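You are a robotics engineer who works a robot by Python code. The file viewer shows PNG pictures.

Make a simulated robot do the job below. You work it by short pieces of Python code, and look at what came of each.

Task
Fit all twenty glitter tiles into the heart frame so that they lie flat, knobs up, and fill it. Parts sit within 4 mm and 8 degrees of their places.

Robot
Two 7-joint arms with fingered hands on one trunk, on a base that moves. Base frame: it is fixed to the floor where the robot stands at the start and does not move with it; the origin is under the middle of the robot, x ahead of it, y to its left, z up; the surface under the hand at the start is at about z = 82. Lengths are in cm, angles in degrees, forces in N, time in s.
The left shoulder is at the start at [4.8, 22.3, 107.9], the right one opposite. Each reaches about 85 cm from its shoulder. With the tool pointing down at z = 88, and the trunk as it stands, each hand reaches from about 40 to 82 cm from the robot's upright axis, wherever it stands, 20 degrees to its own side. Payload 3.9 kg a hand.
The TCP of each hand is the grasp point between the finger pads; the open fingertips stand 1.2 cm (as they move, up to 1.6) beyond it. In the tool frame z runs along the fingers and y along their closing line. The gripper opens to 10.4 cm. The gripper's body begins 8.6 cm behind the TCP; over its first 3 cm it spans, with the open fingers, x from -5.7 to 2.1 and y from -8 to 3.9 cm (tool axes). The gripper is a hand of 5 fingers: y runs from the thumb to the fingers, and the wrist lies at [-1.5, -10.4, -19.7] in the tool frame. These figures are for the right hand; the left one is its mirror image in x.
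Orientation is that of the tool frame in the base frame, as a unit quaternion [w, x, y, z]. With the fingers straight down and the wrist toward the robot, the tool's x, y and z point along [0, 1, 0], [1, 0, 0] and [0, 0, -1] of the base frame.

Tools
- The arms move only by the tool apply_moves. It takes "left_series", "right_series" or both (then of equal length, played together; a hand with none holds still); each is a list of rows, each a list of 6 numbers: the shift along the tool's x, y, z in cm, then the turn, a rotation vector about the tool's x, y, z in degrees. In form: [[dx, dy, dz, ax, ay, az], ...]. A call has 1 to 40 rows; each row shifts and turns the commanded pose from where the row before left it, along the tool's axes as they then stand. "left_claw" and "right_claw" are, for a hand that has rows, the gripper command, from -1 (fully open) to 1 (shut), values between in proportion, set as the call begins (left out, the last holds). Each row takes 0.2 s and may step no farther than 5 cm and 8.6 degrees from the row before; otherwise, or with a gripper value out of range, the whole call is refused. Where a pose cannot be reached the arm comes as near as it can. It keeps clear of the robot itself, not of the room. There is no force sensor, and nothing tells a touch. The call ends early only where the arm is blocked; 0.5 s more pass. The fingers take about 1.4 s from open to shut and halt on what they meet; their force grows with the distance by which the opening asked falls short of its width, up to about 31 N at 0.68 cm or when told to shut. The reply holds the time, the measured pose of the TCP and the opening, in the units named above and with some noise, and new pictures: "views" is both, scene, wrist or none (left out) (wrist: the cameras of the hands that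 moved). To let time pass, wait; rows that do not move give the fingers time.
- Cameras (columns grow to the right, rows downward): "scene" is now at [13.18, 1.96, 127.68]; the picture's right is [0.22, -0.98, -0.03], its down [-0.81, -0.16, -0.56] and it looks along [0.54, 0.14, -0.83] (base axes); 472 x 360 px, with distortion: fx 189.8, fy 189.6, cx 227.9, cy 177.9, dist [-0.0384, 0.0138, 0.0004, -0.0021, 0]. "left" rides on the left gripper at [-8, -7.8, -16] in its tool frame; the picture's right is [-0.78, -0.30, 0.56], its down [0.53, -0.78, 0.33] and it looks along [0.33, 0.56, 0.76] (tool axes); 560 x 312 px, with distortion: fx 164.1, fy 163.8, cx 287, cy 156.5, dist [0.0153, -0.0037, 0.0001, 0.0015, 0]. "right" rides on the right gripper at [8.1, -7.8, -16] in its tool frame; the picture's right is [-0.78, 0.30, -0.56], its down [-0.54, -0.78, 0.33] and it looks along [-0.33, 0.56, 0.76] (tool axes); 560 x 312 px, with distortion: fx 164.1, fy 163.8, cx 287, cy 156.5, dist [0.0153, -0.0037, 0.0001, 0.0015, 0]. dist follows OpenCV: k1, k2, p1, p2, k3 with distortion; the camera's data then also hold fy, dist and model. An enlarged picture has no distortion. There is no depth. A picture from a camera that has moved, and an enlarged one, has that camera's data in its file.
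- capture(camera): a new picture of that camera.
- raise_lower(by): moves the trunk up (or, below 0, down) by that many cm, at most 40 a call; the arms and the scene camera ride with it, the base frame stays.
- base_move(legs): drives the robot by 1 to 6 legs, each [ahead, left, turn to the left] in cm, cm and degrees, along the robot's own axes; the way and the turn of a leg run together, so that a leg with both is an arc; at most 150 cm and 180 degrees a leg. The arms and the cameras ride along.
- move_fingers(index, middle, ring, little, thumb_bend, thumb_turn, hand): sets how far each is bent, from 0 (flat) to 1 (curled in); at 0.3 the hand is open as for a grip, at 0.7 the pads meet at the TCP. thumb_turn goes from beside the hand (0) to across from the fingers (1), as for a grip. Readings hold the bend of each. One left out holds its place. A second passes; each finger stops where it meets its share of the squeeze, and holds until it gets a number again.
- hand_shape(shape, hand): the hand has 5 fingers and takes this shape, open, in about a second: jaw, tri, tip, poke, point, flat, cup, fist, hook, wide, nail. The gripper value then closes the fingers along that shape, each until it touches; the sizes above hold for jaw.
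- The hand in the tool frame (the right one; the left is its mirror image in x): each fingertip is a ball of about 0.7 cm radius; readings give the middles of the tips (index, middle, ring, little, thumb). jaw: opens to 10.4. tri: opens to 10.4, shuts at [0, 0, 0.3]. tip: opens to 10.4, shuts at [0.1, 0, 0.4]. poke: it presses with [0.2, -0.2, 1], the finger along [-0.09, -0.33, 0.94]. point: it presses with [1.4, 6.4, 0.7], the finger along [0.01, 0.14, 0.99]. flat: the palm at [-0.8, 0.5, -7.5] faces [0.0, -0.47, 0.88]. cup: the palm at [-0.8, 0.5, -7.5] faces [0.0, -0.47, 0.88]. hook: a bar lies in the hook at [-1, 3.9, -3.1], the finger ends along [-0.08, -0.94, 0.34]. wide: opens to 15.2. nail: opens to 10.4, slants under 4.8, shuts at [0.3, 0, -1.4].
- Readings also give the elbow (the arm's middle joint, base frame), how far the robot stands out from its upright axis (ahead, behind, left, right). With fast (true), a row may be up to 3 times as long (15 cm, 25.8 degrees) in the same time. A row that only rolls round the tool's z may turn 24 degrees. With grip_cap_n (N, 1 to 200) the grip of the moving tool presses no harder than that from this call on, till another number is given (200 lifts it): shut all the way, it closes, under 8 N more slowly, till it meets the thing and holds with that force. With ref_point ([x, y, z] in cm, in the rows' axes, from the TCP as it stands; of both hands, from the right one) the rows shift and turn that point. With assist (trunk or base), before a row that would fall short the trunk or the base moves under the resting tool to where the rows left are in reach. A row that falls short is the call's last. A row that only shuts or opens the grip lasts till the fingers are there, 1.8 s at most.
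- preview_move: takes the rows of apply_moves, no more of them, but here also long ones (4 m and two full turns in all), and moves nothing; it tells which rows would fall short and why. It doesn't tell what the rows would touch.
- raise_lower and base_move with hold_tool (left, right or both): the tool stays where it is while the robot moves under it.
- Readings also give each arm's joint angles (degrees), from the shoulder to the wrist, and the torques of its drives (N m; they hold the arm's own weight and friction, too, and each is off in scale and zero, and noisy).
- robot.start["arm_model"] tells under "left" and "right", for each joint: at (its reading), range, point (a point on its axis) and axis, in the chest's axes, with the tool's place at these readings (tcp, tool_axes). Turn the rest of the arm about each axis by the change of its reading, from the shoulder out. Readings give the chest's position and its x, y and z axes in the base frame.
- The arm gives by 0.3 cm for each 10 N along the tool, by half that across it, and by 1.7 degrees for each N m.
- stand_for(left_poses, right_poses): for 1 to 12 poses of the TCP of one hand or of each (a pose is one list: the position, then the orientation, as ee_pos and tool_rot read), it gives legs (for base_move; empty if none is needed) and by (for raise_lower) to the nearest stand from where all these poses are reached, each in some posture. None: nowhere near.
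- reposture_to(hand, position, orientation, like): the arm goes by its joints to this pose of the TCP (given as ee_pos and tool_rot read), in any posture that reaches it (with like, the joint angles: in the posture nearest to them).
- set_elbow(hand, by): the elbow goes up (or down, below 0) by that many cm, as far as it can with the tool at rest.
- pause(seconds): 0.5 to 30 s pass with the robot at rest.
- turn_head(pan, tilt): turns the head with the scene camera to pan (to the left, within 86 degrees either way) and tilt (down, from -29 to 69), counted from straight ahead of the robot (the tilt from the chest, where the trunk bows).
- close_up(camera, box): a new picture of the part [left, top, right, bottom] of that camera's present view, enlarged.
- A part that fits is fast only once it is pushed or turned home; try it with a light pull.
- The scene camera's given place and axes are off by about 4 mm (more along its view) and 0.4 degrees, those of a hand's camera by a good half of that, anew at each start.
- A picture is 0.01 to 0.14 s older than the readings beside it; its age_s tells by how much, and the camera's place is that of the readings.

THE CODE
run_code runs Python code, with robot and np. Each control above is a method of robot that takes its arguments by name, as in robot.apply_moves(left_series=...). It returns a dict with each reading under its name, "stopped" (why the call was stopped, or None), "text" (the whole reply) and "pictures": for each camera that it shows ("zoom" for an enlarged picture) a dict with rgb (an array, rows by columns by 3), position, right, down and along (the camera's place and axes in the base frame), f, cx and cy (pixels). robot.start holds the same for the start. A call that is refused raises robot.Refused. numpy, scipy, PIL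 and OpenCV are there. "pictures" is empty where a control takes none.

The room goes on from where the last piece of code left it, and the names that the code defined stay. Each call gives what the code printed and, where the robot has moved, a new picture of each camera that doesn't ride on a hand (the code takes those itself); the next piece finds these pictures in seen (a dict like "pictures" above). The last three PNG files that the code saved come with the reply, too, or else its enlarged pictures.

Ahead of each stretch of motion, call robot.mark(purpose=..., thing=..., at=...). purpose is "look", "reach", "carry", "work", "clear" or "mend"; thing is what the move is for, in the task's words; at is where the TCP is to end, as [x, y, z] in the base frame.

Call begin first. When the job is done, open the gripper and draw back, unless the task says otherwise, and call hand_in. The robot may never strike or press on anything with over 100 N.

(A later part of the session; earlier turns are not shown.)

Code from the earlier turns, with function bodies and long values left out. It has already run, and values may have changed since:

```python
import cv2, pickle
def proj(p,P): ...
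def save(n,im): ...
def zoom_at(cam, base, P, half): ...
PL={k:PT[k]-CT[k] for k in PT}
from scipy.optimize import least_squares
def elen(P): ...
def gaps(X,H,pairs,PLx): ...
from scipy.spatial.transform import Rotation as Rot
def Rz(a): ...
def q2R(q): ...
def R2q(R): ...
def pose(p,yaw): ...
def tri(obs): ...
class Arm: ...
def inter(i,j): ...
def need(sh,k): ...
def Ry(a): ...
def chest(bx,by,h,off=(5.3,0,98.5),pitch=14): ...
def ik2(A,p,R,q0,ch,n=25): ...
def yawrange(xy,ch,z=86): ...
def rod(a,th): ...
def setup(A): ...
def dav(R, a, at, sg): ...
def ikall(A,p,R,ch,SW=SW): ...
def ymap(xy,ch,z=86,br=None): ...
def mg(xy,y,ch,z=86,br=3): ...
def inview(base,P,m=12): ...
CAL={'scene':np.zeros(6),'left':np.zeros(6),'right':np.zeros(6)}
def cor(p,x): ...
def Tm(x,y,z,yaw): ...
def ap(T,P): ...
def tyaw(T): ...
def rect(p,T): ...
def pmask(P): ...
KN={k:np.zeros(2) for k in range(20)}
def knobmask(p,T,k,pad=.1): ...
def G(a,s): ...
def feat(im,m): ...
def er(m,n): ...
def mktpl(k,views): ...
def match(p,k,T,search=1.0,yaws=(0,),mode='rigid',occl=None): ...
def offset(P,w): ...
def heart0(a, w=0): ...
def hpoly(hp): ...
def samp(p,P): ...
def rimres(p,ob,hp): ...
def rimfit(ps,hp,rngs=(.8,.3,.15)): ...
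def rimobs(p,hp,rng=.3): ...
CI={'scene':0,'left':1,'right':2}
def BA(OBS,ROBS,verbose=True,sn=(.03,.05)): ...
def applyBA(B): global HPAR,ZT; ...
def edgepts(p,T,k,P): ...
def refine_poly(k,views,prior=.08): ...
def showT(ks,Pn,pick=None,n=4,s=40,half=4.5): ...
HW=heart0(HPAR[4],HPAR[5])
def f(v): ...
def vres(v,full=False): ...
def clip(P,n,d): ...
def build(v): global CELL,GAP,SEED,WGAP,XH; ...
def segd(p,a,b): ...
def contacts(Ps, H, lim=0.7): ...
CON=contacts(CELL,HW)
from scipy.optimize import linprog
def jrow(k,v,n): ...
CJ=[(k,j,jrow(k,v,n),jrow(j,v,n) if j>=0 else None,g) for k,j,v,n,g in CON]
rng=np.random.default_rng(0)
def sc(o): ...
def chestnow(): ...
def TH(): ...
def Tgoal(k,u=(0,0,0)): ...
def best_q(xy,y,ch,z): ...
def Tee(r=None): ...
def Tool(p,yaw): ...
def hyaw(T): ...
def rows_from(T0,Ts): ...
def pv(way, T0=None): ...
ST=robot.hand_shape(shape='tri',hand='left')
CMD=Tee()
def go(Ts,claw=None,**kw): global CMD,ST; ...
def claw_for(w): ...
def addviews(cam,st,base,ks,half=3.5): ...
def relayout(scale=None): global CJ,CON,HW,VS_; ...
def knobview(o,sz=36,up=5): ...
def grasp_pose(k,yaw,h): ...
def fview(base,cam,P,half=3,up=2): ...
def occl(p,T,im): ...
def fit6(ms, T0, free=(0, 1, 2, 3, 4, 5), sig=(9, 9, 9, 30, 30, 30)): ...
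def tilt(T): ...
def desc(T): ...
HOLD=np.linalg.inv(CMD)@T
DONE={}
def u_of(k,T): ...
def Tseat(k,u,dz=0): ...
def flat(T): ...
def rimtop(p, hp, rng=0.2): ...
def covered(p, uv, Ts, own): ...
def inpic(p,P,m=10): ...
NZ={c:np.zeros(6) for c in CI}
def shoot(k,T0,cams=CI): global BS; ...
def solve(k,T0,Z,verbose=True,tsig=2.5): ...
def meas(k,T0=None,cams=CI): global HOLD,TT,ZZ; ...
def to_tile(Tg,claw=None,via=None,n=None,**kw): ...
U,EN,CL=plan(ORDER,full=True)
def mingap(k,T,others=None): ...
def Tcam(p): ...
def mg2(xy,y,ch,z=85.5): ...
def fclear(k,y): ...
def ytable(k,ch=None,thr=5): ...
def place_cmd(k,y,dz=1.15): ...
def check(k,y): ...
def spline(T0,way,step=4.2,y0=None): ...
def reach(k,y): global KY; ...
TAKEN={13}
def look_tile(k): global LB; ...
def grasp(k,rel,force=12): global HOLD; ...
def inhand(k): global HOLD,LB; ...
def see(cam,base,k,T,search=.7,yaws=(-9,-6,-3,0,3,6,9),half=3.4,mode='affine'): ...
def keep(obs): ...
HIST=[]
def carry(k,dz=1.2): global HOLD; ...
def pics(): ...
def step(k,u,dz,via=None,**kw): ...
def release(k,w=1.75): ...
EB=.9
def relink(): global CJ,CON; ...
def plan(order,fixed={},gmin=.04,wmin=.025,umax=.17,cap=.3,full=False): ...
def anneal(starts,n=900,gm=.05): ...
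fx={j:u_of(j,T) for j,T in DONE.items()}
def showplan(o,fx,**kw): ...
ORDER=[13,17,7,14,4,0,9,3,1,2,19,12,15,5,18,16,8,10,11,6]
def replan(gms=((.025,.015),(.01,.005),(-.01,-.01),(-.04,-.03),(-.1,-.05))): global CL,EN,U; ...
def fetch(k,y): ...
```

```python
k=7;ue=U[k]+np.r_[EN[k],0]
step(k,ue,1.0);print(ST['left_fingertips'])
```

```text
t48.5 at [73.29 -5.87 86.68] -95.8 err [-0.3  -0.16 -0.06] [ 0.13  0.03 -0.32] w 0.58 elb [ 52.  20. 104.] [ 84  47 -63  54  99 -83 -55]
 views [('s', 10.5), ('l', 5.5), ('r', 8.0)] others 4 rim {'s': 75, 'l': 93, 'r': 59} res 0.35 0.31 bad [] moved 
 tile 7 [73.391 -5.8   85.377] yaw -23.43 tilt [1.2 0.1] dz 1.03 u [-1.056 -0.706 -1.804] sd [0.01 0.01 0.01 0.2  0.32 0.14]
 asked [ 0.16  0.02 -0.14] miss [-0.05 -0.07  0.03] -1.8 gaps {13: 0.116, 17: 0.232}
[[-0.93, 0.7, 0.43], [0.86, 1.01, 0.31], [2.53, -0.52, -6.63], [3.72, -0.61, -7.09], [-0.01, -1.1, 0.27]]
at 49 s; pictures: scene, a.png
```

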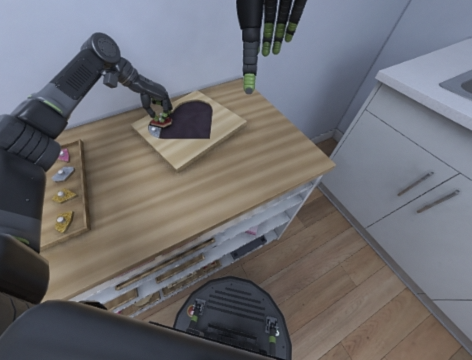

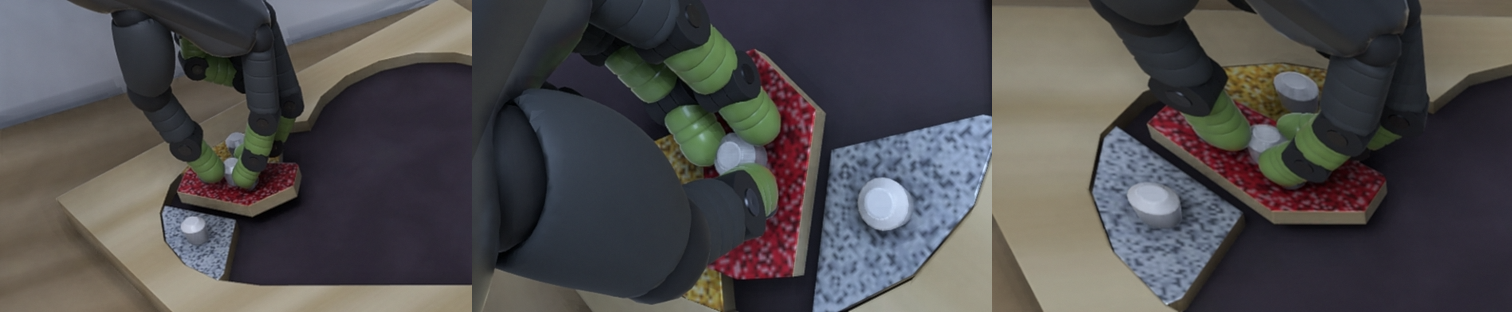

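```python
step(k,ue,.15,via=[Tseat(k,ue,.9)])
```

```text
t49.6 at [73.48 -5.77 85.81] -93.6 err [-0.12 -0.14 -0.05] [ 0.21  0.01 -0.13] w 0.58 elb [ 52.  20. 103.] [ 83  48 -63  57  98 -80 -53]
 views [('s', 10.2), ('l', 5.5), ('r', 7.7)] others 5 rim {'s': 72, 'l': 71, 'r': 59} res 0.21 0.19 bad [] moved 
 tile 7 [73.509 -5.688 84.492] yaw -21.45 tilt [ 0.1 -0.3] dz 0.145 u [-0.905 -0.643  0.178] sd [0.01 0.01 0.01 0.21 0.33 0.14]
 asked [ 0.05  0.07 -0.88] miss [ 0.07  0.04 -0.  ] 0.18 gaps {13: 0.163, 17: 0.257}
at 50 s; pictures: scene, a.png
```

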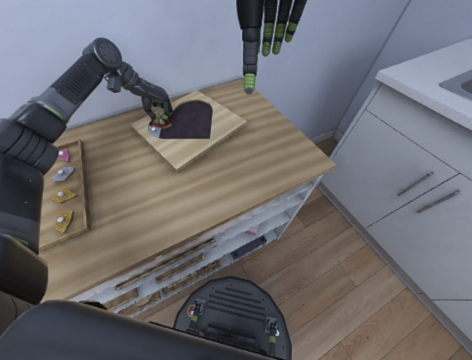

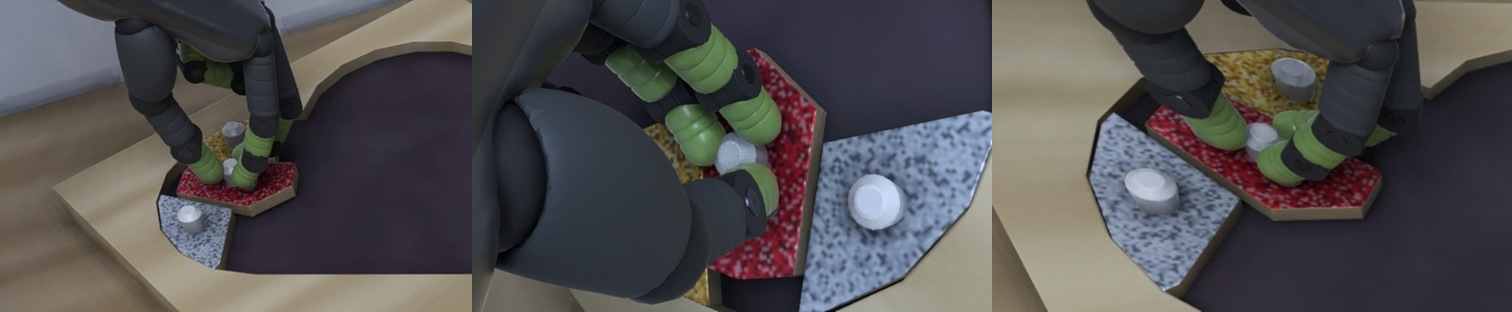

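```python
print(mingap(7,Tseat(7,U[7])),mingap(7,Tseat(7,[-.055,.075,0])))
step(7,np.array([-.06,.065,0]),0.0,via=[Tseat(7,[-.16,-.015,0],.08)])
```

```text
{13: 0.069, 17: 0.068, -1: 0.074} {13: 0.065, 17: 0.063, -1: 0.04}
t50.7 at [73.92 -4.79 85.69] -93.8 err [-0.22 -0.13 -0.03] [ 0.51  0.18 -0.06] w 0.57 elb [ 52.  21. 103.] [ 83  48 -62  56  98 -81 -54]
 views [('s', 10.2), ('l', 5.4), ('r', 7.9)] others 5 rim {'s': 74, 'l': 77, 'r': 60} res 0.23 0.17 bad [] moved 
 tile 7 [73.993 -4.683 84.37 ] yaw -21.56 tilt [ 0.2 -0.2] dz 0.023 u [-0.091  0.119  0.069] sd [0.01 0.01 0.01 0.2  0.32 0.14]
 asked [ 0.53  0.97 -0.15] miss [-0.05  0.04  0.02] 0.07 gaps {13: 0.127, 17: 0.009, -1: 0.034}
at 51 s; pictures: scene, a.png
```

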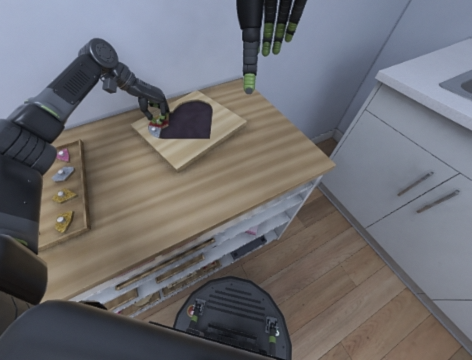

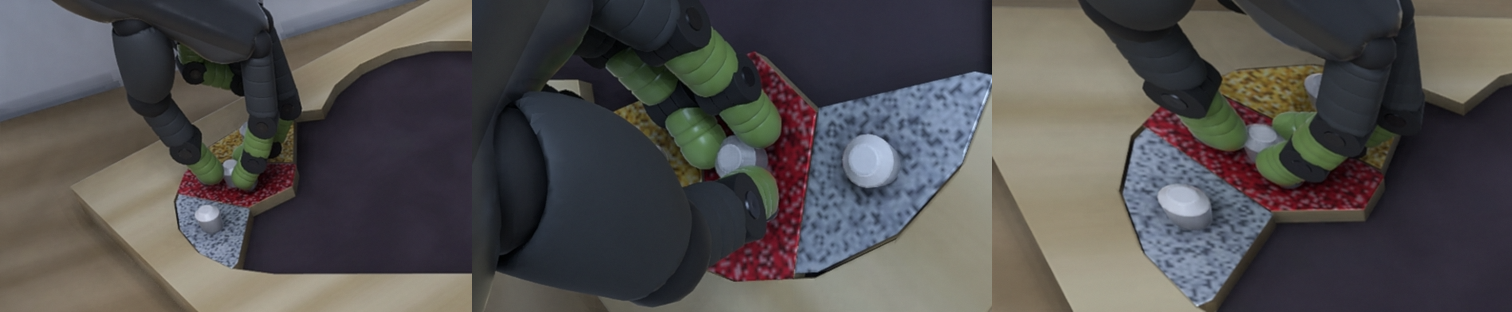

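```python
step(7,np.array([-.02,.06,0]),-.01)
release(7)
```

```text
t51.2 at [74.12 -4.88 85.54] -94.1 err [-0.1  -0.2  -0.15] [ 0.01  0.23 -0.34] w 0.57 elb [ 51.  20. 103.] [ 83  48 -62  55  98 -81 -56]
 views [('s', 10.2), ('l', 5.4), ('r', 7.9)] others 5 rim {'s': 74, 'l': 73, 'r': 60} res 0.2 0.21 bad [] moved  13:[ 0.02 -0.04 -0.52]
 tile 7 [74.102 -4.774 84.342] yaw -21.71 tilt [-0.1 -0. ] dz -0.005 u [-0.022 -0.006 -0.078] sd [0.01 0.01 0.01 0.2  0.32 0.14]
 asked [ 0.09 -0.03 -0.03] miss [ 0.02 -0.06  0.01] -0.08 gaps {13: 0.039, 17: 0.161, -1: 0.072}
t52.5 at [74.12 -4.88 85.53] -94.1 err [-0.1  -0.2  -0.16] [ 0.    0.12 -0.34] w 1.63 elb [ 51.  20. 103.] [ 83  48 -62  55  98 -81 -56]
 views [('s', 7.9), ('l', 4.7), ('r', 6.5)] others 6 rim {'s': 74, 'l': 74, 'r': 61} res 0.21 0.23 bad [] moved 
 tile 7 [74.116 -4.778 84.339] yaw -21.83 tilt [ 0.1 -0.1] dz -0.008 u [-0.01  -0.015 -0.202] sd [0.01 0.01 0.01 0.2  0.35 0.13]
 release moved [ 0.01 -0.   -0.  ] -0.12 gaps {13: 0.033, 17: 0.175, -1: 0.068}
plan gm 0.025 14:0.30 4:0.30 0:0.30 9:0.30 3:0.30 1:0.30 2:0.10 19:0.30 12:0.30 15:0.30 5:0.14 18:0.30 16:0.29 8:0.30 10:0.30 11:0.17 6:0.15
at 52 s; pictures: scene, a.png
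```

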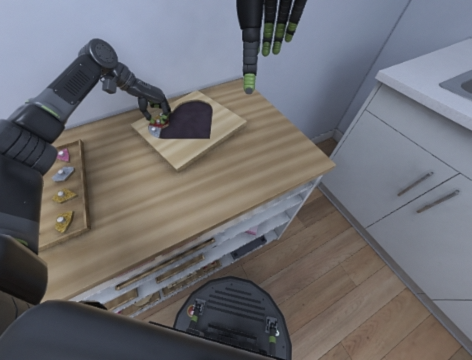

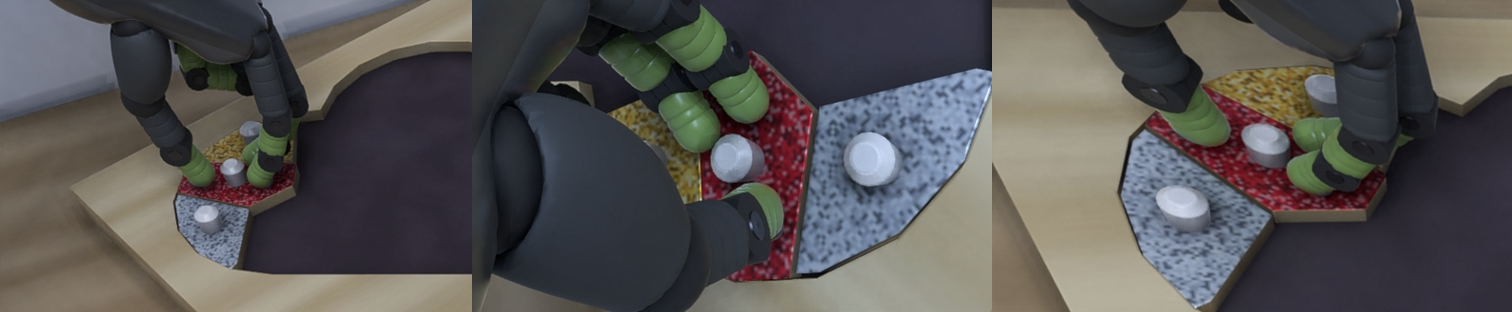

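```python
ytable(14)
fx={j:u_of(j,T) for j,T in DONE.items() if j!=17};r=showplan(ORDER,fx,gmin=.025,wmin=.015,umax=.19);print(U[14].round(3),r[0][[17,14,4]].round(3))
KTOOL=np.array([.2,-.08,1.17]);FORCE=8
def grasp(k,rel):
    global HOLD
    d=ap(rel,KN[k])-KTOOL;C=CMD.copy();C[:3,3]+=CMD[:3,:3]@d;Tt=CMD@rel
    mid=C.copy();mid[2,3]=C[2,3]+.9;mid2=C.copy();mid2[2,3]+=.3
    go([mid,mid2,C],claw_for(2.6))
    go([CMD],1.0,grip_cap_n=FORCE);TAKEN.add(k)
    HOLD=np.linalg.inv(CMD)@Tt;return inhand(k)
```

```text
14 [56.3 25.8] [69.7 -6.3] -121 -160>79:10/15/0.5 -150>89:14/13/0.3 -140>99:22/11/0.2 -130>109:27/7/0.2 -20>-141:22/17/1.0 -10>-131:23/28/0.7 0>-121:22/34/0.4 10>-111:20/38/0.2 20>-101:19/45/0.2 30>-91:19/51/0.3 40>-81:20/56/0.6 50>-71:21/60/0.9 60>-61:21/61/1.3 70>-51:16/59/1.6 80>-41:6/56/1.7
13:0.30 17:0.30 7:0.30 14:0.30 4:0.30 0:0.30 9:0.30 3:0.30 1:0.30 2:0.15 19:0.30 12:0.30 15:0.30 5:0.15 18:0.27 16:0.29 8:0.30 10:0.30 11:0.17 6:0.15
[-0.038 -0.    -0.   ] [[-0.    -0.    -0.   ]
 [ 0.013 -0.    -0.   ]
 [ 0.031  0.049 -0.   ]]
at 52 s; pictures: none, as the robot has not moved
```

```python
print(mingap(14,Tseat(14,U[14])),mingap(14,Tseat(14,[0,0,0])))
fetch(14,50)
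```

```text
{7: 0.121, 17: 0.025} {7: 0.083, 17: -0.0}
every row is in reach
t58.0 at [56.35 25.74 86.29] 49.8 err [ 0.04 -0.03  0.01] [ 0.12  0.32 -0.24] w 1.76 elb [ 33.  44. 111.] [ 76 105 -77 133  55 -96 114]
 seen [(14, 8), (9, 14), (19, 10), (4, 9), (3, 8)] res 0.28 nz [-0.12  0.    0.11  0.03  0.17 -0.07  0.    0.   -0.01] in tool [-0.07 -0.07  2.97]
t58.8 at [56.58 25.51 84.61] 49.8 err [ 0.06 -0.09  0.12] [ 0.12  0.32 -0.24] w 2.46 elb [ 34.  44. 111.] [ 74 104 -79 132  53 -94 116]
t59.5 at [56.4  25.62 84.72] 49.8 err [-0.12  0.02  0.23] [ 0.12  0.32 -0.24] w 0.94 elb [ 34.  44. 111.] [ 74 104 -79 132  53 -94 116]
 in hand [ 0.16 -0.02  1.18] turned 0.1 tilt [-0.  -0.1] area 4.1 0.89 tips [[-0.8, 1.0, 0.4], [0.8, 1.2, 0.4], [-0.1, -1.3, 0.3]]
t64.8 at [69.53 -6.75 86.7 ] -71.1 err [ 0.02 -0.25 -0.07] [0.34 0.06 0.18] w 0.58 elb [ 49.  28. 103.] [ 79  61 -65  86  89 -62 -15]
 views [('s', 5.1), ('l', 3.3), ('r', 4.0)] others 8 rim {'s': 72, 'l': 69, 'r': 67} res 0.35 0.2 bad [] moved 
 tile 14 [69.49  -6.692 85.59 ] yaw -119.79 tilt [-0.2  0.7] dz 1.243 u [-0.288 -0.291  1.205] sd [0.01 0.01 0.02 0.45 0.4  0.2 ]
 vs expected [-0.01 -0.11  0.04] 1.2 gaps {7: 0.305, 17: 0.384}
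U [-0.038 -0.    -0.   ] EN [-0.2  -0.19] CL 0.3
at 65 s; pictures: scene, a.png
```

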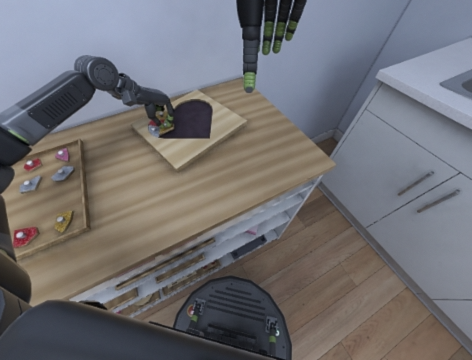

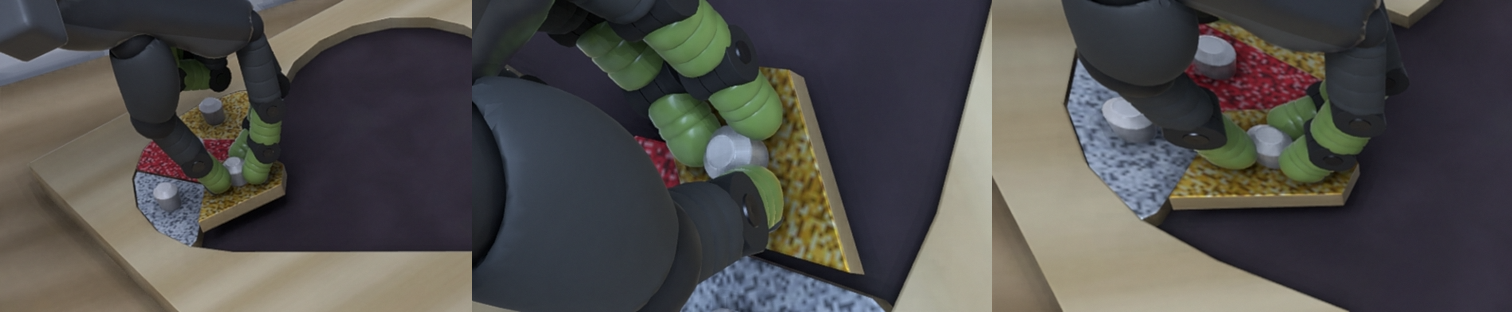

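```python
def insert(k,u=None,en=None):
    u=U[k] if u is None else np.array(u,float);ue=U[k]+np.r_[EN[k],0] if en is None else np.array(en,float)
    step(k,u,0.0,via=[Tseat(k,ue,.95),Tseat(k,ue,.12)])
insert(14,[-.01,0,0])
```

```text
t66.3 at [69.6  -6.37 85.34] -72.6 err [-0.07 -0.23 -0.19] [ 0.15  0.19 -0.12] w 0.62 elb [ 49.  28. 103.] [ 77  61 -65  85  90 -62 -18]
 views [('s', 5.0), ('l', 3.4), ('r', 4.0)] others 7 rim {'s': 75, 'l': 70, 'r': 67} res 0.15 0.22 bad [] moved  17:[0.01 0.03 0.2 ]
 tile 14 [69.609 -6.283 84.338] yaw -121.20 tilt [0.2 0.1] dz -0.009 u [-0.028  0.047 -0.2  ] sd [0.01 0.01 0.02 0.44 0.38 0.2 ]
 asked [ 0.15  0.37 -1.24] miss [-0.03  0.04 -0.01] -0.2 gaps {7: 0.124, 17: -0.0}
at 66 s; pictures: scene, a.png
```

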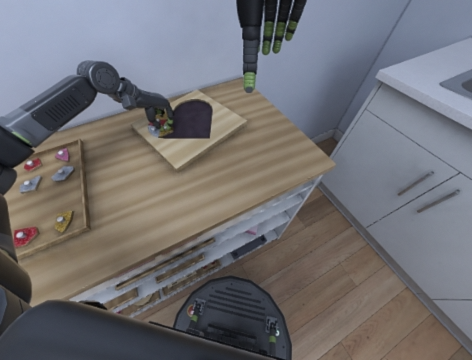

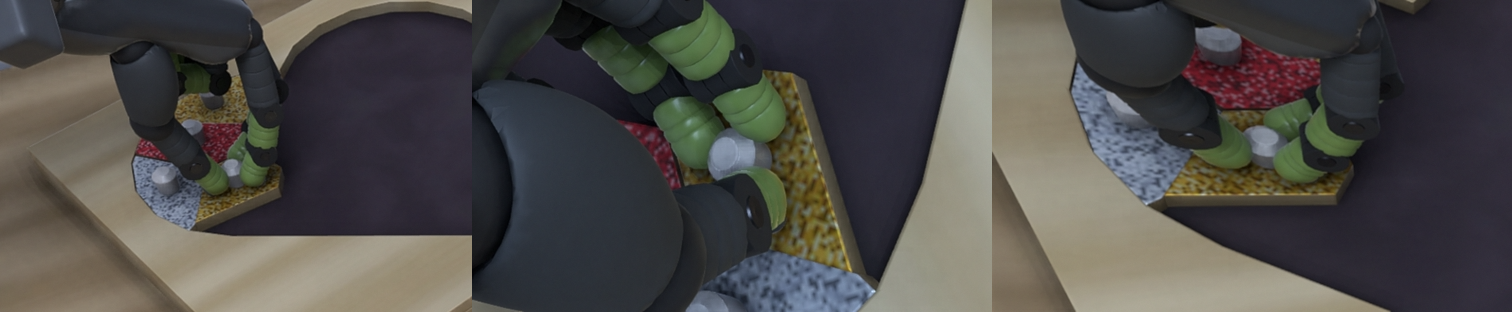

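```python
release(14);ytable(4,thr=12)
fx={j:u_of(j,T) for j,T in DONE.items() if j not in(17,14)};r=showplan(ORDER,fx,gmin=.02,wmin=.015,umax=.19);print(U[4].round(3),EN[4],r[0][[17,14,4]].round(3))
for u in (U[4],r[0][4],[.06,.07,0],[.09,.1,0]): print(u,mingap(4,Tseat(4,u)))
```

```text
t67.9 at [69.61 -6.38 85.33] -72.6 err [-0.06 -0.24 -0.2 ] [ 0.15  0.19 -0.12] w 2.12 elb [ 49.  28. 103.] [ 77  61 -65  85  90 -62 -18]
 views [('s', 5.1), ('l', 4.7), ('r', 5.2)] others 6 rim {'s': 72, 'l': 70, 'r': 68} res 0.17 0.22 bad [] moved  17:[ 0.05  0.03 -0.05]
 tile 14 [69.607 -6.251 84.338] yaw -121.47 tilt [-0.1  0. ] dz -0.008 u [-0.019  0.077 -0.471] sd [0.01 0.01 0.01 0.24 0.27 0.12]
 release moved [-0.    0.03  0.  ] -0.27 gaps {7: 0.113, 17: 0.005}
plan gm 0.025 4:0.30 0:0.30 9:0.30 3:0.30 1:0.30 2:0.14 19:0.30 12:0.30 15:0.30 5:0.14 18:0.28 16:0.29 8:0.30 10:0.30 11:0.17 6:0.16
4 [72.9 26.9] [66.2 -6.7] -125 -40>-165:49/15/-0.2 -30>-155:47/19/0.0 -20>-145:47/24/0.3 -10>-135:47/30/0.7 0>-125:48/36/1.1 10>-115:49/39/1.4 20>-105:50/46/1.8 30>-95:45/52/2.2 50>-75:26/59/1.6 60>-65:20/57/1.2 70>-55:20/53/0.8 80>-45:15/50/0.4 90>-35:15/48/0.1 110>-15:12/42/-0.2
13:0.30 17:0.30 7:0.30 14:0.30 4:0.30 0:0.30 9:0.30 3:0.30 1:0.30 2:0.16 19:0.30 12:0.30 15:0.30 5:0.16 18:0.27 16:0.30 8:0.30 10:0.30 11:0.17 6:0.16
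[ 0.013  0.044 -0.   ] [-0.38797909 -0.76659165] [[-0.    -0.    -0.   ]
 [ 0.016 -0.    -0.   ]
 [ 0.041  0.052 -0.   ]]
[ 0.01287838  0.04446065 -0.        ] {14: 0.05, 17: 0.025, -1: 0.015}
[ 0.04081339  0.05194581 -0.        ] {14: 0.023, 17: -0.004, -1: 0.015}
[0.06, 0.07, 0] {14: 0.008, 17: -0.028, -1: 0.003}
[0.09, 0.1, 0] {14: -0.017, 17: -0.067, -1: -0.019}
at 68 s; pictures: scene, a.png
```

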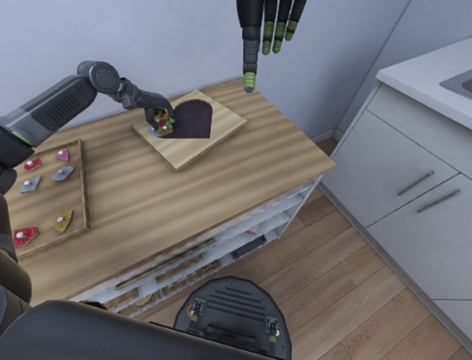

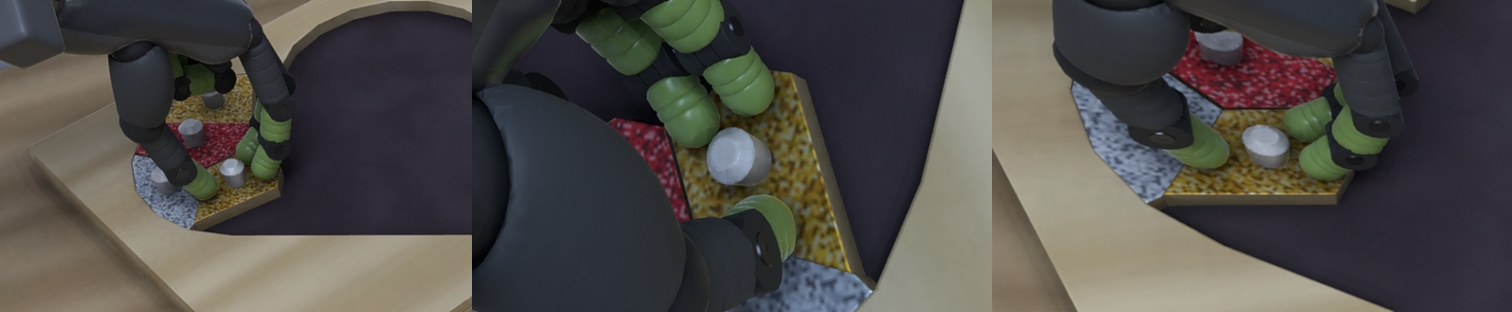

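```python
def grasp(k,rel):
    global HOLD
    d=ap(rel,KN[k])-KTOOL;C=CMD.copy();C[:3,3]+=CMD[:3,:3]@d;Tt=CMD@rel
    mid=C.copy();mid[2,3]=C[2,3]+.9;mid2=C.copy();mid2[2,3]+=.3
    go([mid,mid2,C],claw_for(2.6))
    go([CMD,CMD],1.0,grip_cap_n=FORCE);TAKEN.add(k)
    HOLD=np.linalg.inv(CMD)@Tt;return inhand(k)
def hover_ok(k):
    ue=U[k]+np.r_[EN[k],0];d=u_of(k,TT)-ue
    return solve.last['n']>=2 and np.abs(tilt(TT)).max()<3 and np.hypot(*d[:2])<.35 and abs(d[2])<.05 and CL[k]>.25 and min(mingap(k,Tseat(k,ue)).values(),default=1)>.24
OFFH=np.array([-.12,-.15,-.03])
if fetch(4,25) and hover_ok(4): insert(4,[.07,.075,0])
```

```text
every row is in reach
t71.7 at [72.61 26.84 86.38] 24.8 err [-0.23 -0.08  0.1 ] [ 0.29 -0.18 -0.19] w 1.74 elb [ 38.  42. 109.] [ 68  95 -66 100  56 -71  73]
 seen [(4, 7), (9, 14)] res 0.15 nz [-0.08  0.01 -0.02  0.01 -0.01  0.01 -0.   -0.    0.03] in tool [-0.02  0.1   2.9 ]
t72.5 at [72.96 26.61 84.6 ] 24.8 err [-0.14 -0.19  0.05] [ 0.29 -0.18 -0.19] w 2.48 elb [ 39.  42. 109.] [ 67  94 -67  99  54 -69  75]
t74.8 at [73.   26.57 84.59] 25.1 err [-0.1  -0.23  0.04] [ 0.29 -0.18  0.07] w 0.52 elb [ 39.  42. 109.] [ 67  94 -67  99  54 -69  75]
 in hand [0.18 0.21 1.22] turned 1.5 tilt [-0.6  0.7] area 2.8 0.82 tips [[-0.8, 1.2, 0.4], [0.9, 1.1, 0.4], [-0.1, -0.9, 0.4]]
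t79.6 at [65.96 -7.36 87.57] -102.1 err [-0.16 -0.21  0.78] [-0.23  0.02 -0.11] w 0.44 elb [ 51.  26. 103.] [ 80  57 -64  79 106 -74 -50]
 views [('s', 2.7), ('l', 2.6), ('r', 2.5)] others 7 rim {'s': 50, 'l': 40, 'r': 59} res 0.21 0.15 bad [] moved  17:[ 0.07  0.03 -0.13]
 tile 4 [65.811 -7.504 86.353] yaw -125.76 tilt [-0.3  2.2] dz 2.006 u [-0.628 -0.581 -0.315] sd [0.01 0.01 0.03 1.49 0.32 0.2 ]
 vs expected [-0.29  0.04  0.81] -0.3 gaps {14: 0.58, -1: 0.007}
U [ 0.013  0.044 -0.   ] EN [-0.39 -0.77] CL 0.3
t82.0 at [66.01 -6.94 87.14] -102.1 err [-0.53 -0.64  2.34] [-1.83 -0.2  -0.4 ] w 0.57 elb [ 50.  25. 103.] [ 79  57 -64  78 106 -75 -51]
 views [('s', 2.7), ('l', 2.8), ('r', 2.5)] others 7 rim {'s': 46, 'l': 39, 'r': 58} res 0.26 0.16 bad [] moved 
 tile 4 [65.856 -6.868 86.108] yaw -126.05 tilt [-0.3 14.6] dz 1.762 u [-0.357 -0.004 -0.606] sd [0.01 0.01 0.03 1.72 0.29 0.25]
 asked [ 0.41  0.86 -2.01] miss [-0.37 -0.23  1.76] -0.61 gaps {14: 0.386, 17: 0.556, -1: -0.205}
at 82 s; pictures: scene, a.png
```

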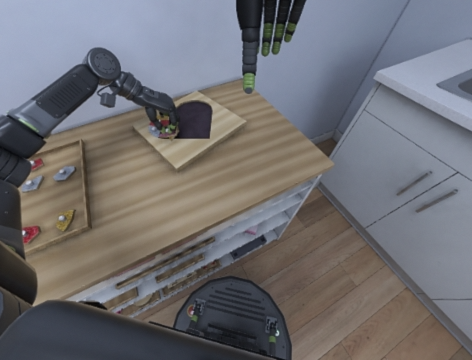

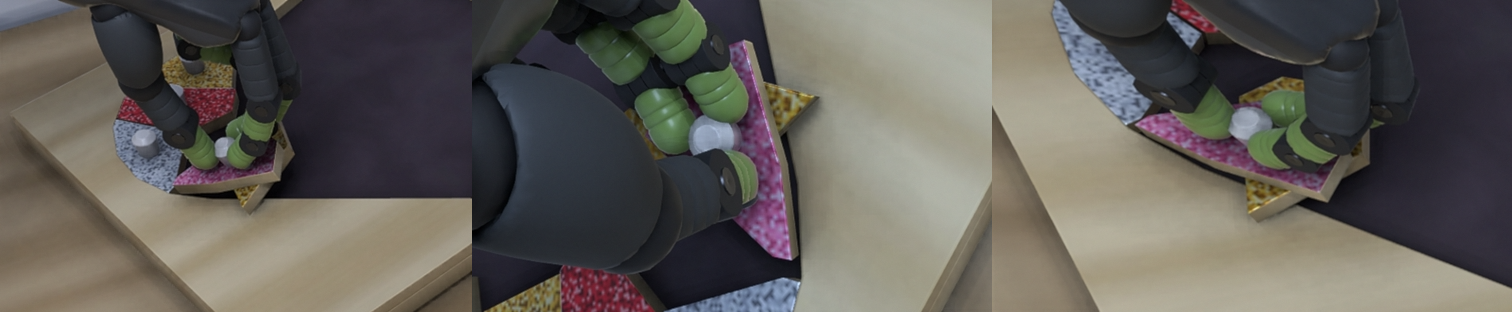

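```python
print(ST['text'])
Tn=Tee();robot.mark(purpose='mend',thing='glitter tile',at=[float(Tn[0,3]),float(Tn[1,3]),92.])
y=hyaw(CMD);xy=Tn[:2,3]+[.12,.15]
go([Tool([*xy,86.5],y),Tool([*xy,88],y),Tool([*xy,90],y),Tool([*xy,91.5],y),Tool([*xy,92],y)])
BS={c:robot.capture(camera=c)['pictures'][c] for c in CI}
zz={c:zoom_at(c,BS[c],[68,-7,84.5],6) for c in CI}
save('a.png',cv2.resize(zz['scene']['rgb'],None,fx=2,fy=2,interpolation=cv2.INTER_CUBIC));save('b.png',cv2.resize(np.vstack([zz['left']['rgb'],zz['right']['rgb']]),None,fx=2,fy=2,interpolation=cv2.INTER_CUBIC))
```

```text
t: 82.0
left_ee_pos: [66.01, -6.94, 87.14]
left_tool_rot: [-0.003, 0.994, -0.105, -0.001]
left_grip_width: 0.57
left_shape: tri
left_bend: [0.71, 0.71, 1.0, 1.0, 0.7, 1.0]
left_fingertips: [[-0.92, 0.6, 0.05], [0.92, 0.67, -0.06], [2.47, -0.33, -6.51], [3.72, -0.47, -6.97], [0.0, -1.45, 0.42]]
left_joint angles: [79.3, 56.7, -63.8, 77.5, 106.1, -74.6, -51.1]
left_joint torques: [-2.81, 3.51, -7.13, -3.04, -3.42, -0.34, -0.4]
left_elbow: [50.24, 25.03, 102.9]
right_ee_pos: [40.9, -22.18, 114.32]
right_tool_rot: [0.0, 0.888, 0.46, 0.0]
right_grip_width: 10.36
right_shape: jaw
right_bend: [0.3, 0.3, 0.3, 0.3, 0.3, 0.97]
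right_fingertips: [[0.63, 5.73, 0.31], [-1.12, 5.86, 0.42], [-2.78, 5.93, -0.05], [-4.28, 5.68, -1.92], [-0.04, -5.89, 0.18]]
right_joint angles: [131.6, 10.6, -79.9, 93.9, -92.1, 99.7, -97.2]
right_joint torques: [14.0, 1.14, 5.48, -2.87, -0.69, -0.05, 0.11]
right_elbow: [13.59, -40.7, 126.82]
left joints allow a turn about the tool's z of: [110.0, -220.0]
trunk travel left (down, up): [-20.0, 19.1]
robot x, y, heading: [2.72, -0.99, -35.2]
stands out: [61.6, 41.7, 55.8, 32.5]
chest position: [3.36, -1.25, 108.43]
chest axes: [[0.811, -0.5714, -0.1259], [0.5761, 0.8174, 0.0009], [0.1024, -0.0733, 0.992]]
head pan, tilt: [12.6, 48.6]
t83.9 at [66.07 -6.98 91.96] -101.7 err [-0.06 -0.19 -0.04] [ 0.35  0.08 -0.04] w 0.4 elb [ 51.  25. 105.] [ 85  57 -64  79 107 -79 -46]
at 84 s; pictures: scene, a.png, b.png
```

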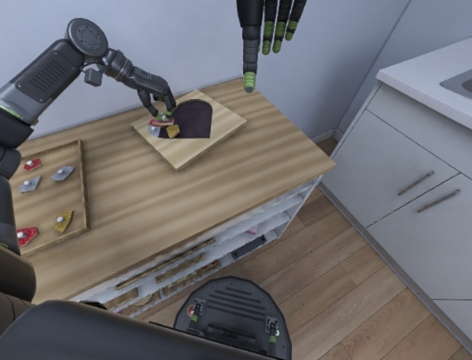

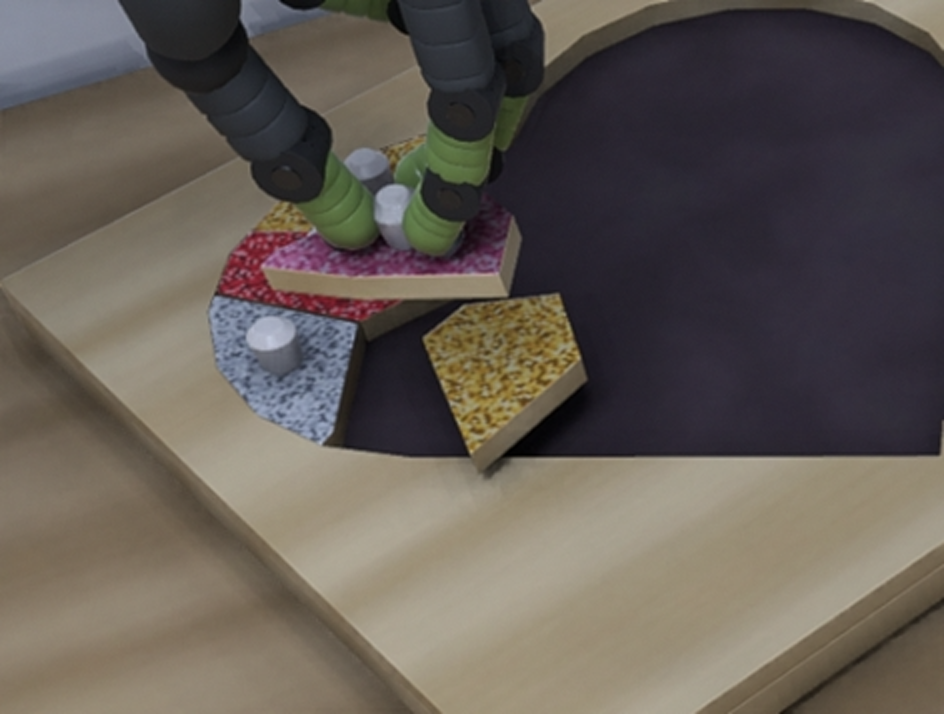

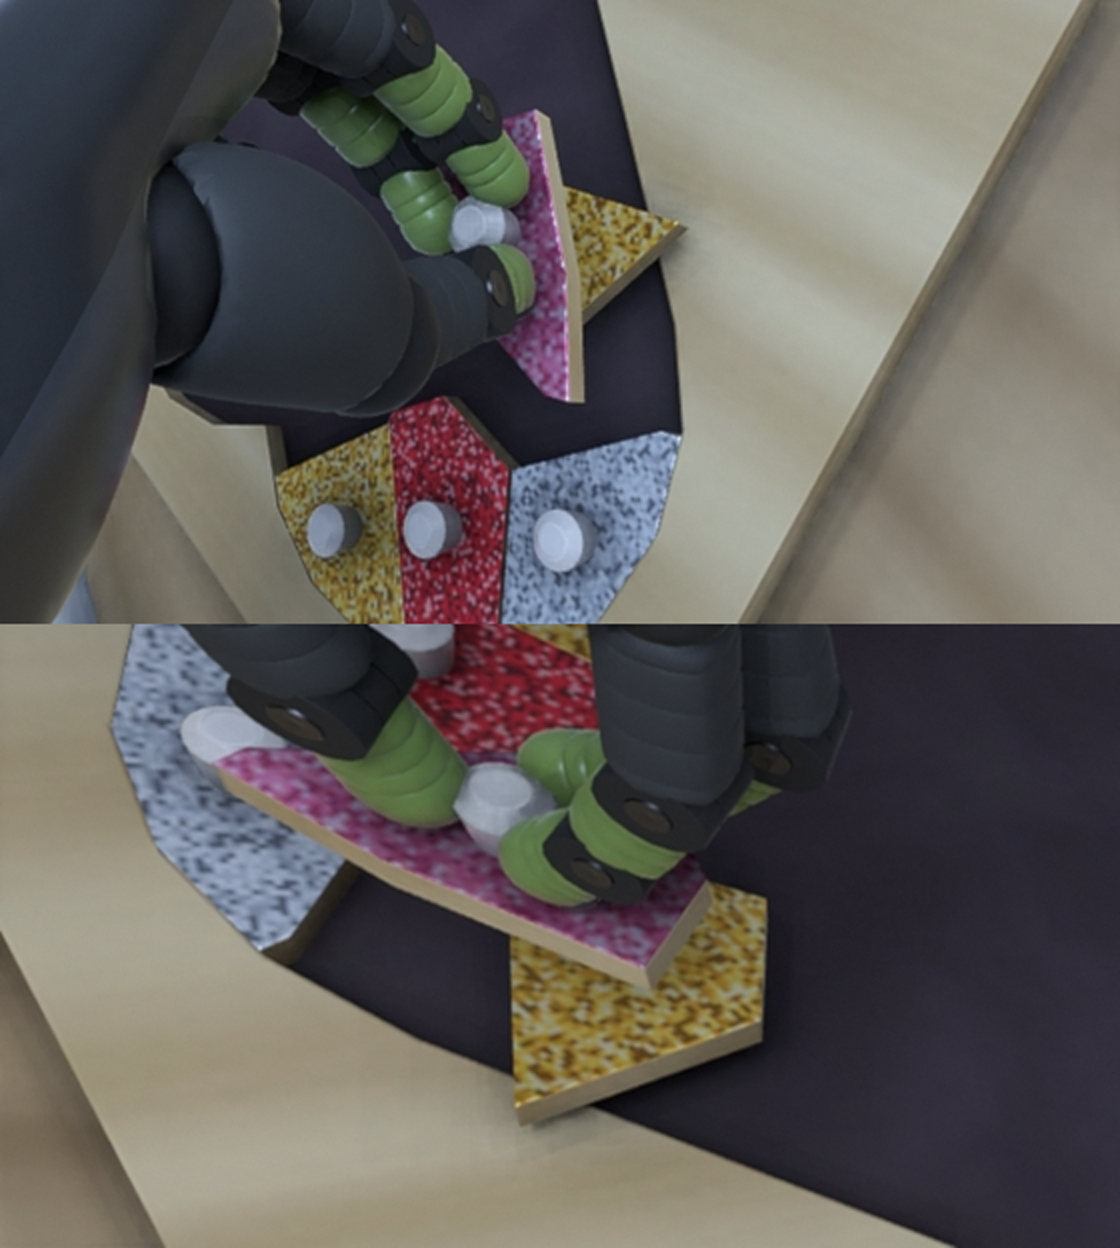

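```python
print(LB['position'],proj(cor(LB,'left'),np.array([69.6,-6.3,84.3])))
save('a.png',cv2.resize(LB['rgb'],None,fx=2.5,fy=2.5,interpolation=cv2.INTER_CUBIC))
for T in spline(Tool([73.1,26.8,84.55],25),[([73.1,26.8,90.5],25),([66.1,-7.15,90.5],-102),([66.1,-7.15,86.8],-102)],y0=25): print(T[:3,3].round(2),round(hyaw(T),1))
print()
for T in spline(Tool([69.67,-6.14,85.5],-72.5),[([69.67,-6.14,90],-72.5),([72.84,26.9,90],25),([72.84,26.9,86.3],25)])[:6]: print(T[:3,3].round(2),round(hyaw(T),1))
```

```text
[ 69.43  16.06 100.52] [-1.71523498e+09 -1.15799659e+08]
[73.1  26.8  85.42] 25.0
[73.1  26.78 87.15] 24.9
[72.98 26.23 89.32] 22.9
[72.56 24.18 90.3 ] 15.2
[72.12 22.07 90.46] 7.3
[71.69 19.96 90.49] -0.6
[71.26 17.86 90.5 ] -8.4
[70.82 15.75 90.5 ] -16.3
[70.39 13.65 90.5 ] -24.2
[69.95 11.54 90.5 ] -32.1
[69.52  9.44 90.5 ] -40.0
[69.09  7.33 90.5 ] -47.8
[68.65  5.22 90.5 ] -55.7
[68.22  3.12 90.5 ] -63.6
[67.78  1.01 90.5 ] -71.5
[67.35 -1.09 90.49] -79.3
[66.91 -3.2  90.46] -87.2
[66.48 -5.3  90.28] -95.1
[66.12 -7.05 88.94] -101.6
[66.1  -7.15 87.51] -102.0
[66.1  -7.15 86.8 ] -102.0

[69.67 -6.14 86.36] -72.5
[69.68 -6.05 88.07] -72.2
[69.85 -4.24 89.74] -66.9
[70.11 -1.6  89.96] -59.1
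[70.36  1.04 89.99] -51.3
[70.61  3.67 90.  ] -43.5
at 84 s; pictures: a.png
```

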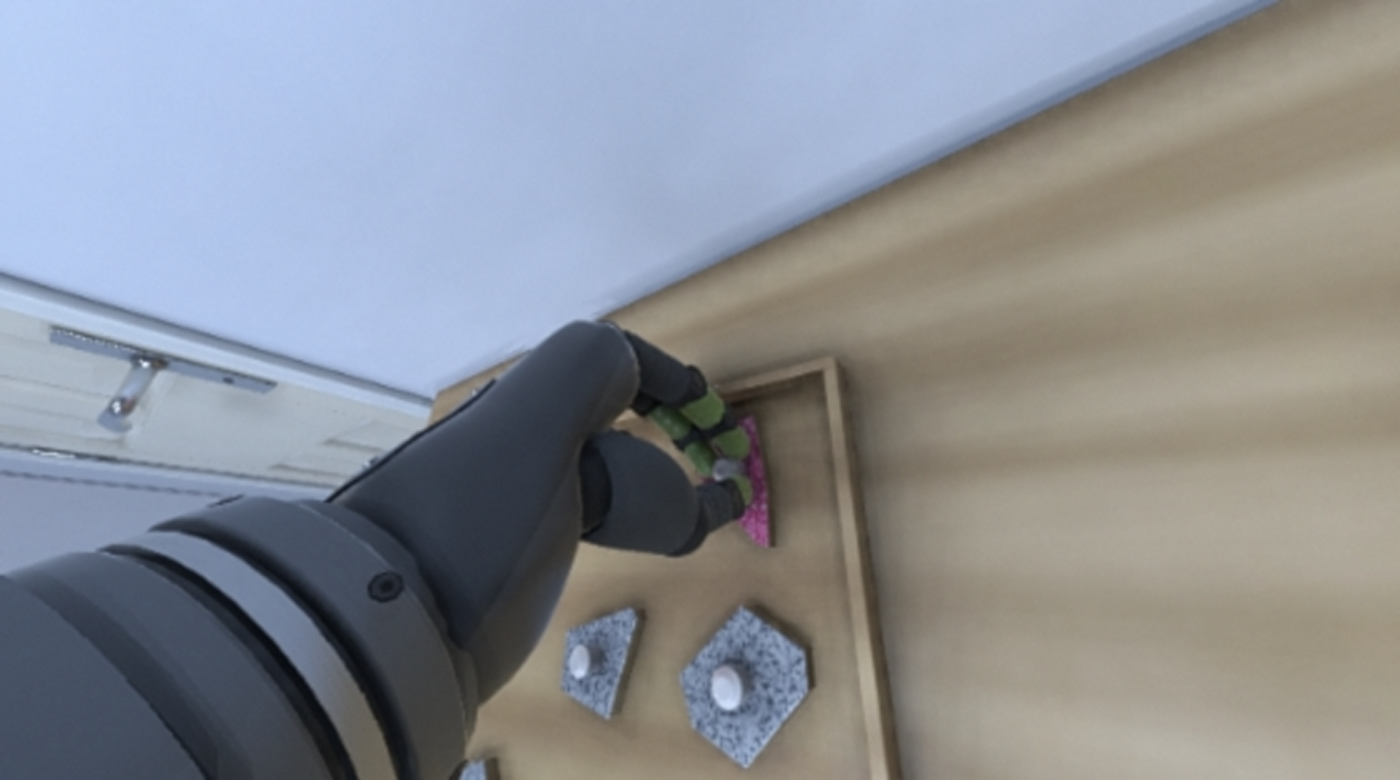

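```python
T14old=DONE.pop(14)
ZZ=shoot(4,CMD@HOLD);TT=solve(4,CMD@HOLD,ZZ,tsig=8);TT=solve(4,TT,ZZ,tsig=8);HOLD=np.linalg.inv(CMD)@TT
for j in DONE: print(j,(u_of(j,DONE[j])*[1,1,57.3]).round(3),mingap(j,DONE[j]))
zs=cor(zz['scene'],CAL['scene']+NZ['scene']);zr=cor(zz['right'],CAL['right']+NZ['right']);zl=cor(zz['left'],CAL['left']+NZ['left'])
h=lambda a:(np.array(a,float)+.5)/2-.5
print(tri([(zs,h((473,458))),(zr,h((517,1107-624))),(zl,h((682,222)))]))
print(tri([(zs,h((582,361))),(zr,h((761,1020-624)))]))
print(tri([(zs,h((560,293))),(zr,h((767,899-624)))]))
print(PL[14].round(2),elen(PL[14]).round(2))
```

```text
views [] others 8 rim {'s': 70, 'l': 36, 'r': 61} res 0.36 0.22 bad [] moved 
 tile 4 [65.442 -7.309 93.328] yaw -126.41 tilt [-0.6 16.7] dz 8.981 u [-0.903 -0.266 -0.961] sd [ 1.   1.   0.3  8.   8.  20. ]
 views [('r', 3.0)] others 8 rim {'s': 70, 'l': 36, 'r': 61} res 0.57 0.22 bad [] moved 
 tile 4 [64.602 -7.316 92.746] yaw -128.83 tilt [-3.3  9.9] dz 8.399 u [-1.688  0.032 -3.385] sd [0.36 0.15 0.46 3.01 1.37 0.51]
13 [-0.032  0.054 -0.506] {7: 0.032, -1: 0.036}
17 [ 0.009  0.031 -0.052] {7: 0.129, -1: 0.021}
7 [-0.012 -0.015 -0.262] {13: 0.032, 17: 0.129, -1: 0.069}
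(array([63.31587702, -6.63791706, 85.46603619]), [0.03, 0.07, 0.04])
(array([ 65.92504983, -10.3269996 ,  85.37164007]), [0.01, 0.01])
(array([ 68.66317381, -10.45014345,  85.62163552]), [0.02, 0.02])
[[-1.28 -3.53]
 [ 2.46 -0.13]
 [ 2.15  1.47]
 [-0.15  2.9 ]
 [-2.1   0.82]] [5.06 1.63 2.7  2.85 4.43]
at 84 s; pictures: 707_zoom.png, 708_zoom.png, 709_zoom.png
```

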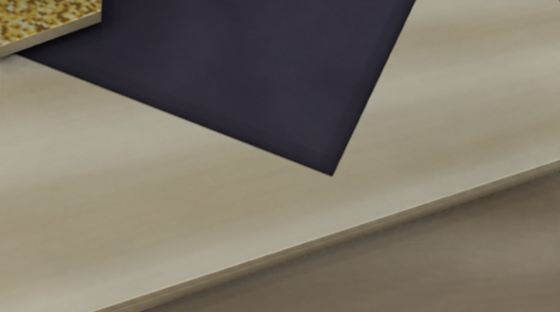

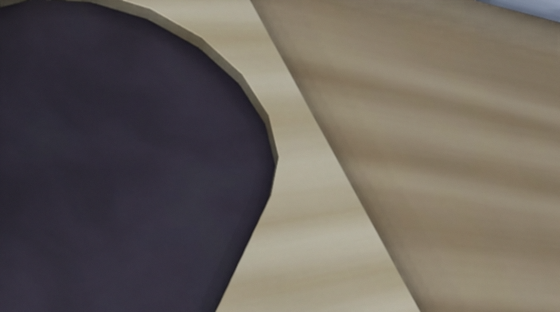

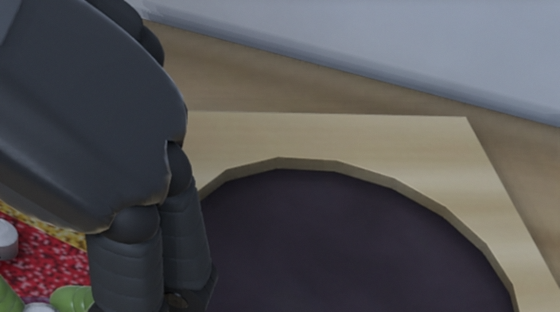

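```python
_,_,Cold,Told,Eold=HIST[-1];T0=Tee()@np.linalg.inv(Eold)@Told
ZZ=shoot(4,T0);TT=solve(4,T0,ZZ,tsig=8);TT=solve(4,TT,ZZ,tsig=8);HOLD=np.linalg.inv(CMD)@TT
V=np.c_[PL[14],np.full(5,-.8)]
ob=[(zs,0,(473,458)),(zs,1,(424,337)),(zs,2,(465,303)),(zs,3,(560,293)),(zs,4,(582,361)),(zr,0,(517,483)),(zr,4,(761,396)),(zr,3,(767,275)),(zl,0,(682,222))]
def mk(v): T=np.eye(4);T[:3,:3]=Rot.from_rotvec(v[3:]).as_matrix()@np.diag([1,-1,-1.]);T[:3,3]=v[:3];return T
best=None
for a in range(0,360,60):
    s=least_squares(lambda v:np.concatenate([proj(p,ap(mk(v),V[i]))-h(uv) for p,i,uv in ob]),[66.7,-8,84.8,0,0,np.radians(a-180)])
    if best is None or s.cost<best.cost: best=s
T14=mk(best.x);print(best.fun.round(1));print(T14.round(3));print(ap(T14,V).round(2));print('knob top',ap(T14,[0,0,1.3]).round(2))
def wire(p,T,k,up=2,col=(0,255,0)):
    im=cv2.resize(p['rgb'],None,fx=up,fy=up,interpolation=cv2.INTER_CUBIC)
    for z in(0,-.8): cv2.polylines(im,[np.round(((proj(p,ap(T,np.c_[PL[k],np.full(len(PL[k]),z)]))+.5)*up-.5)*16).astype(np.int32)],True,col,1,cv2.LINE_AA,4)
    return im
save('a.png',wire(zs,T14,14));save('b.png',np.vstack([wire(zl,T14,14),wire(zr,T14,14)]))
```

```text
views [('s', 3.0), ('l', 2.9), ('r', 3.0)] others 8 rim {'s': 69, 'l': 35, 'r': 63} res 0.17 0.24 bad [] moved 
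 tile 4 [65.818 -7.077 90.828] yaw -126.23 tilt [-2.6  3.3] dz 6.481 u [-0.468 -0.185 -0.781] sd [0.02 0.01 0.03 1.35 0.26 0.2 ]
 views [('s', 3.0), ('l', 2.9), ('r', 3.0)] others 8 rim {'s': 69, 'l': 35, 'r': 63} res 0.16 0.24 bad [] moved 
 tile 4 [65.818 -7.077 90.825] yaw -126.22 tilt [-2.5  3.2] dz 6.478 u [-0.468 -0.185 -0.772] sd [0.01 0.01 0.03 1.35 0.27 0.15]
[-0.4 -0.6 -0.4  0.1 -0.7  0.3 -0.3 -0.  -0.3 -0.8  0.1  1.2  0.2  0.7  0.5  0.2 -1.1  0.9]
[[ 0.716  0.697  0.037 66.765]
 [ 0.698 -0.716  0.001 -8.275]
 [ 0.027  0.025 -0.999 84.766]
 [ 0.     0.     0.     1.   ]]
[[ 63.35  -6.64  85.44]
 [ 68.41  -6.46  85.63]
 [ 69.3   -7.83  85.66]
 [ 68.65 -10.45  85.63]
 [ 65.8  -10.33  85.53]]
knob top [66.81 -8.27 83.47]
at 84 s; pictures: a.png, b.png
```

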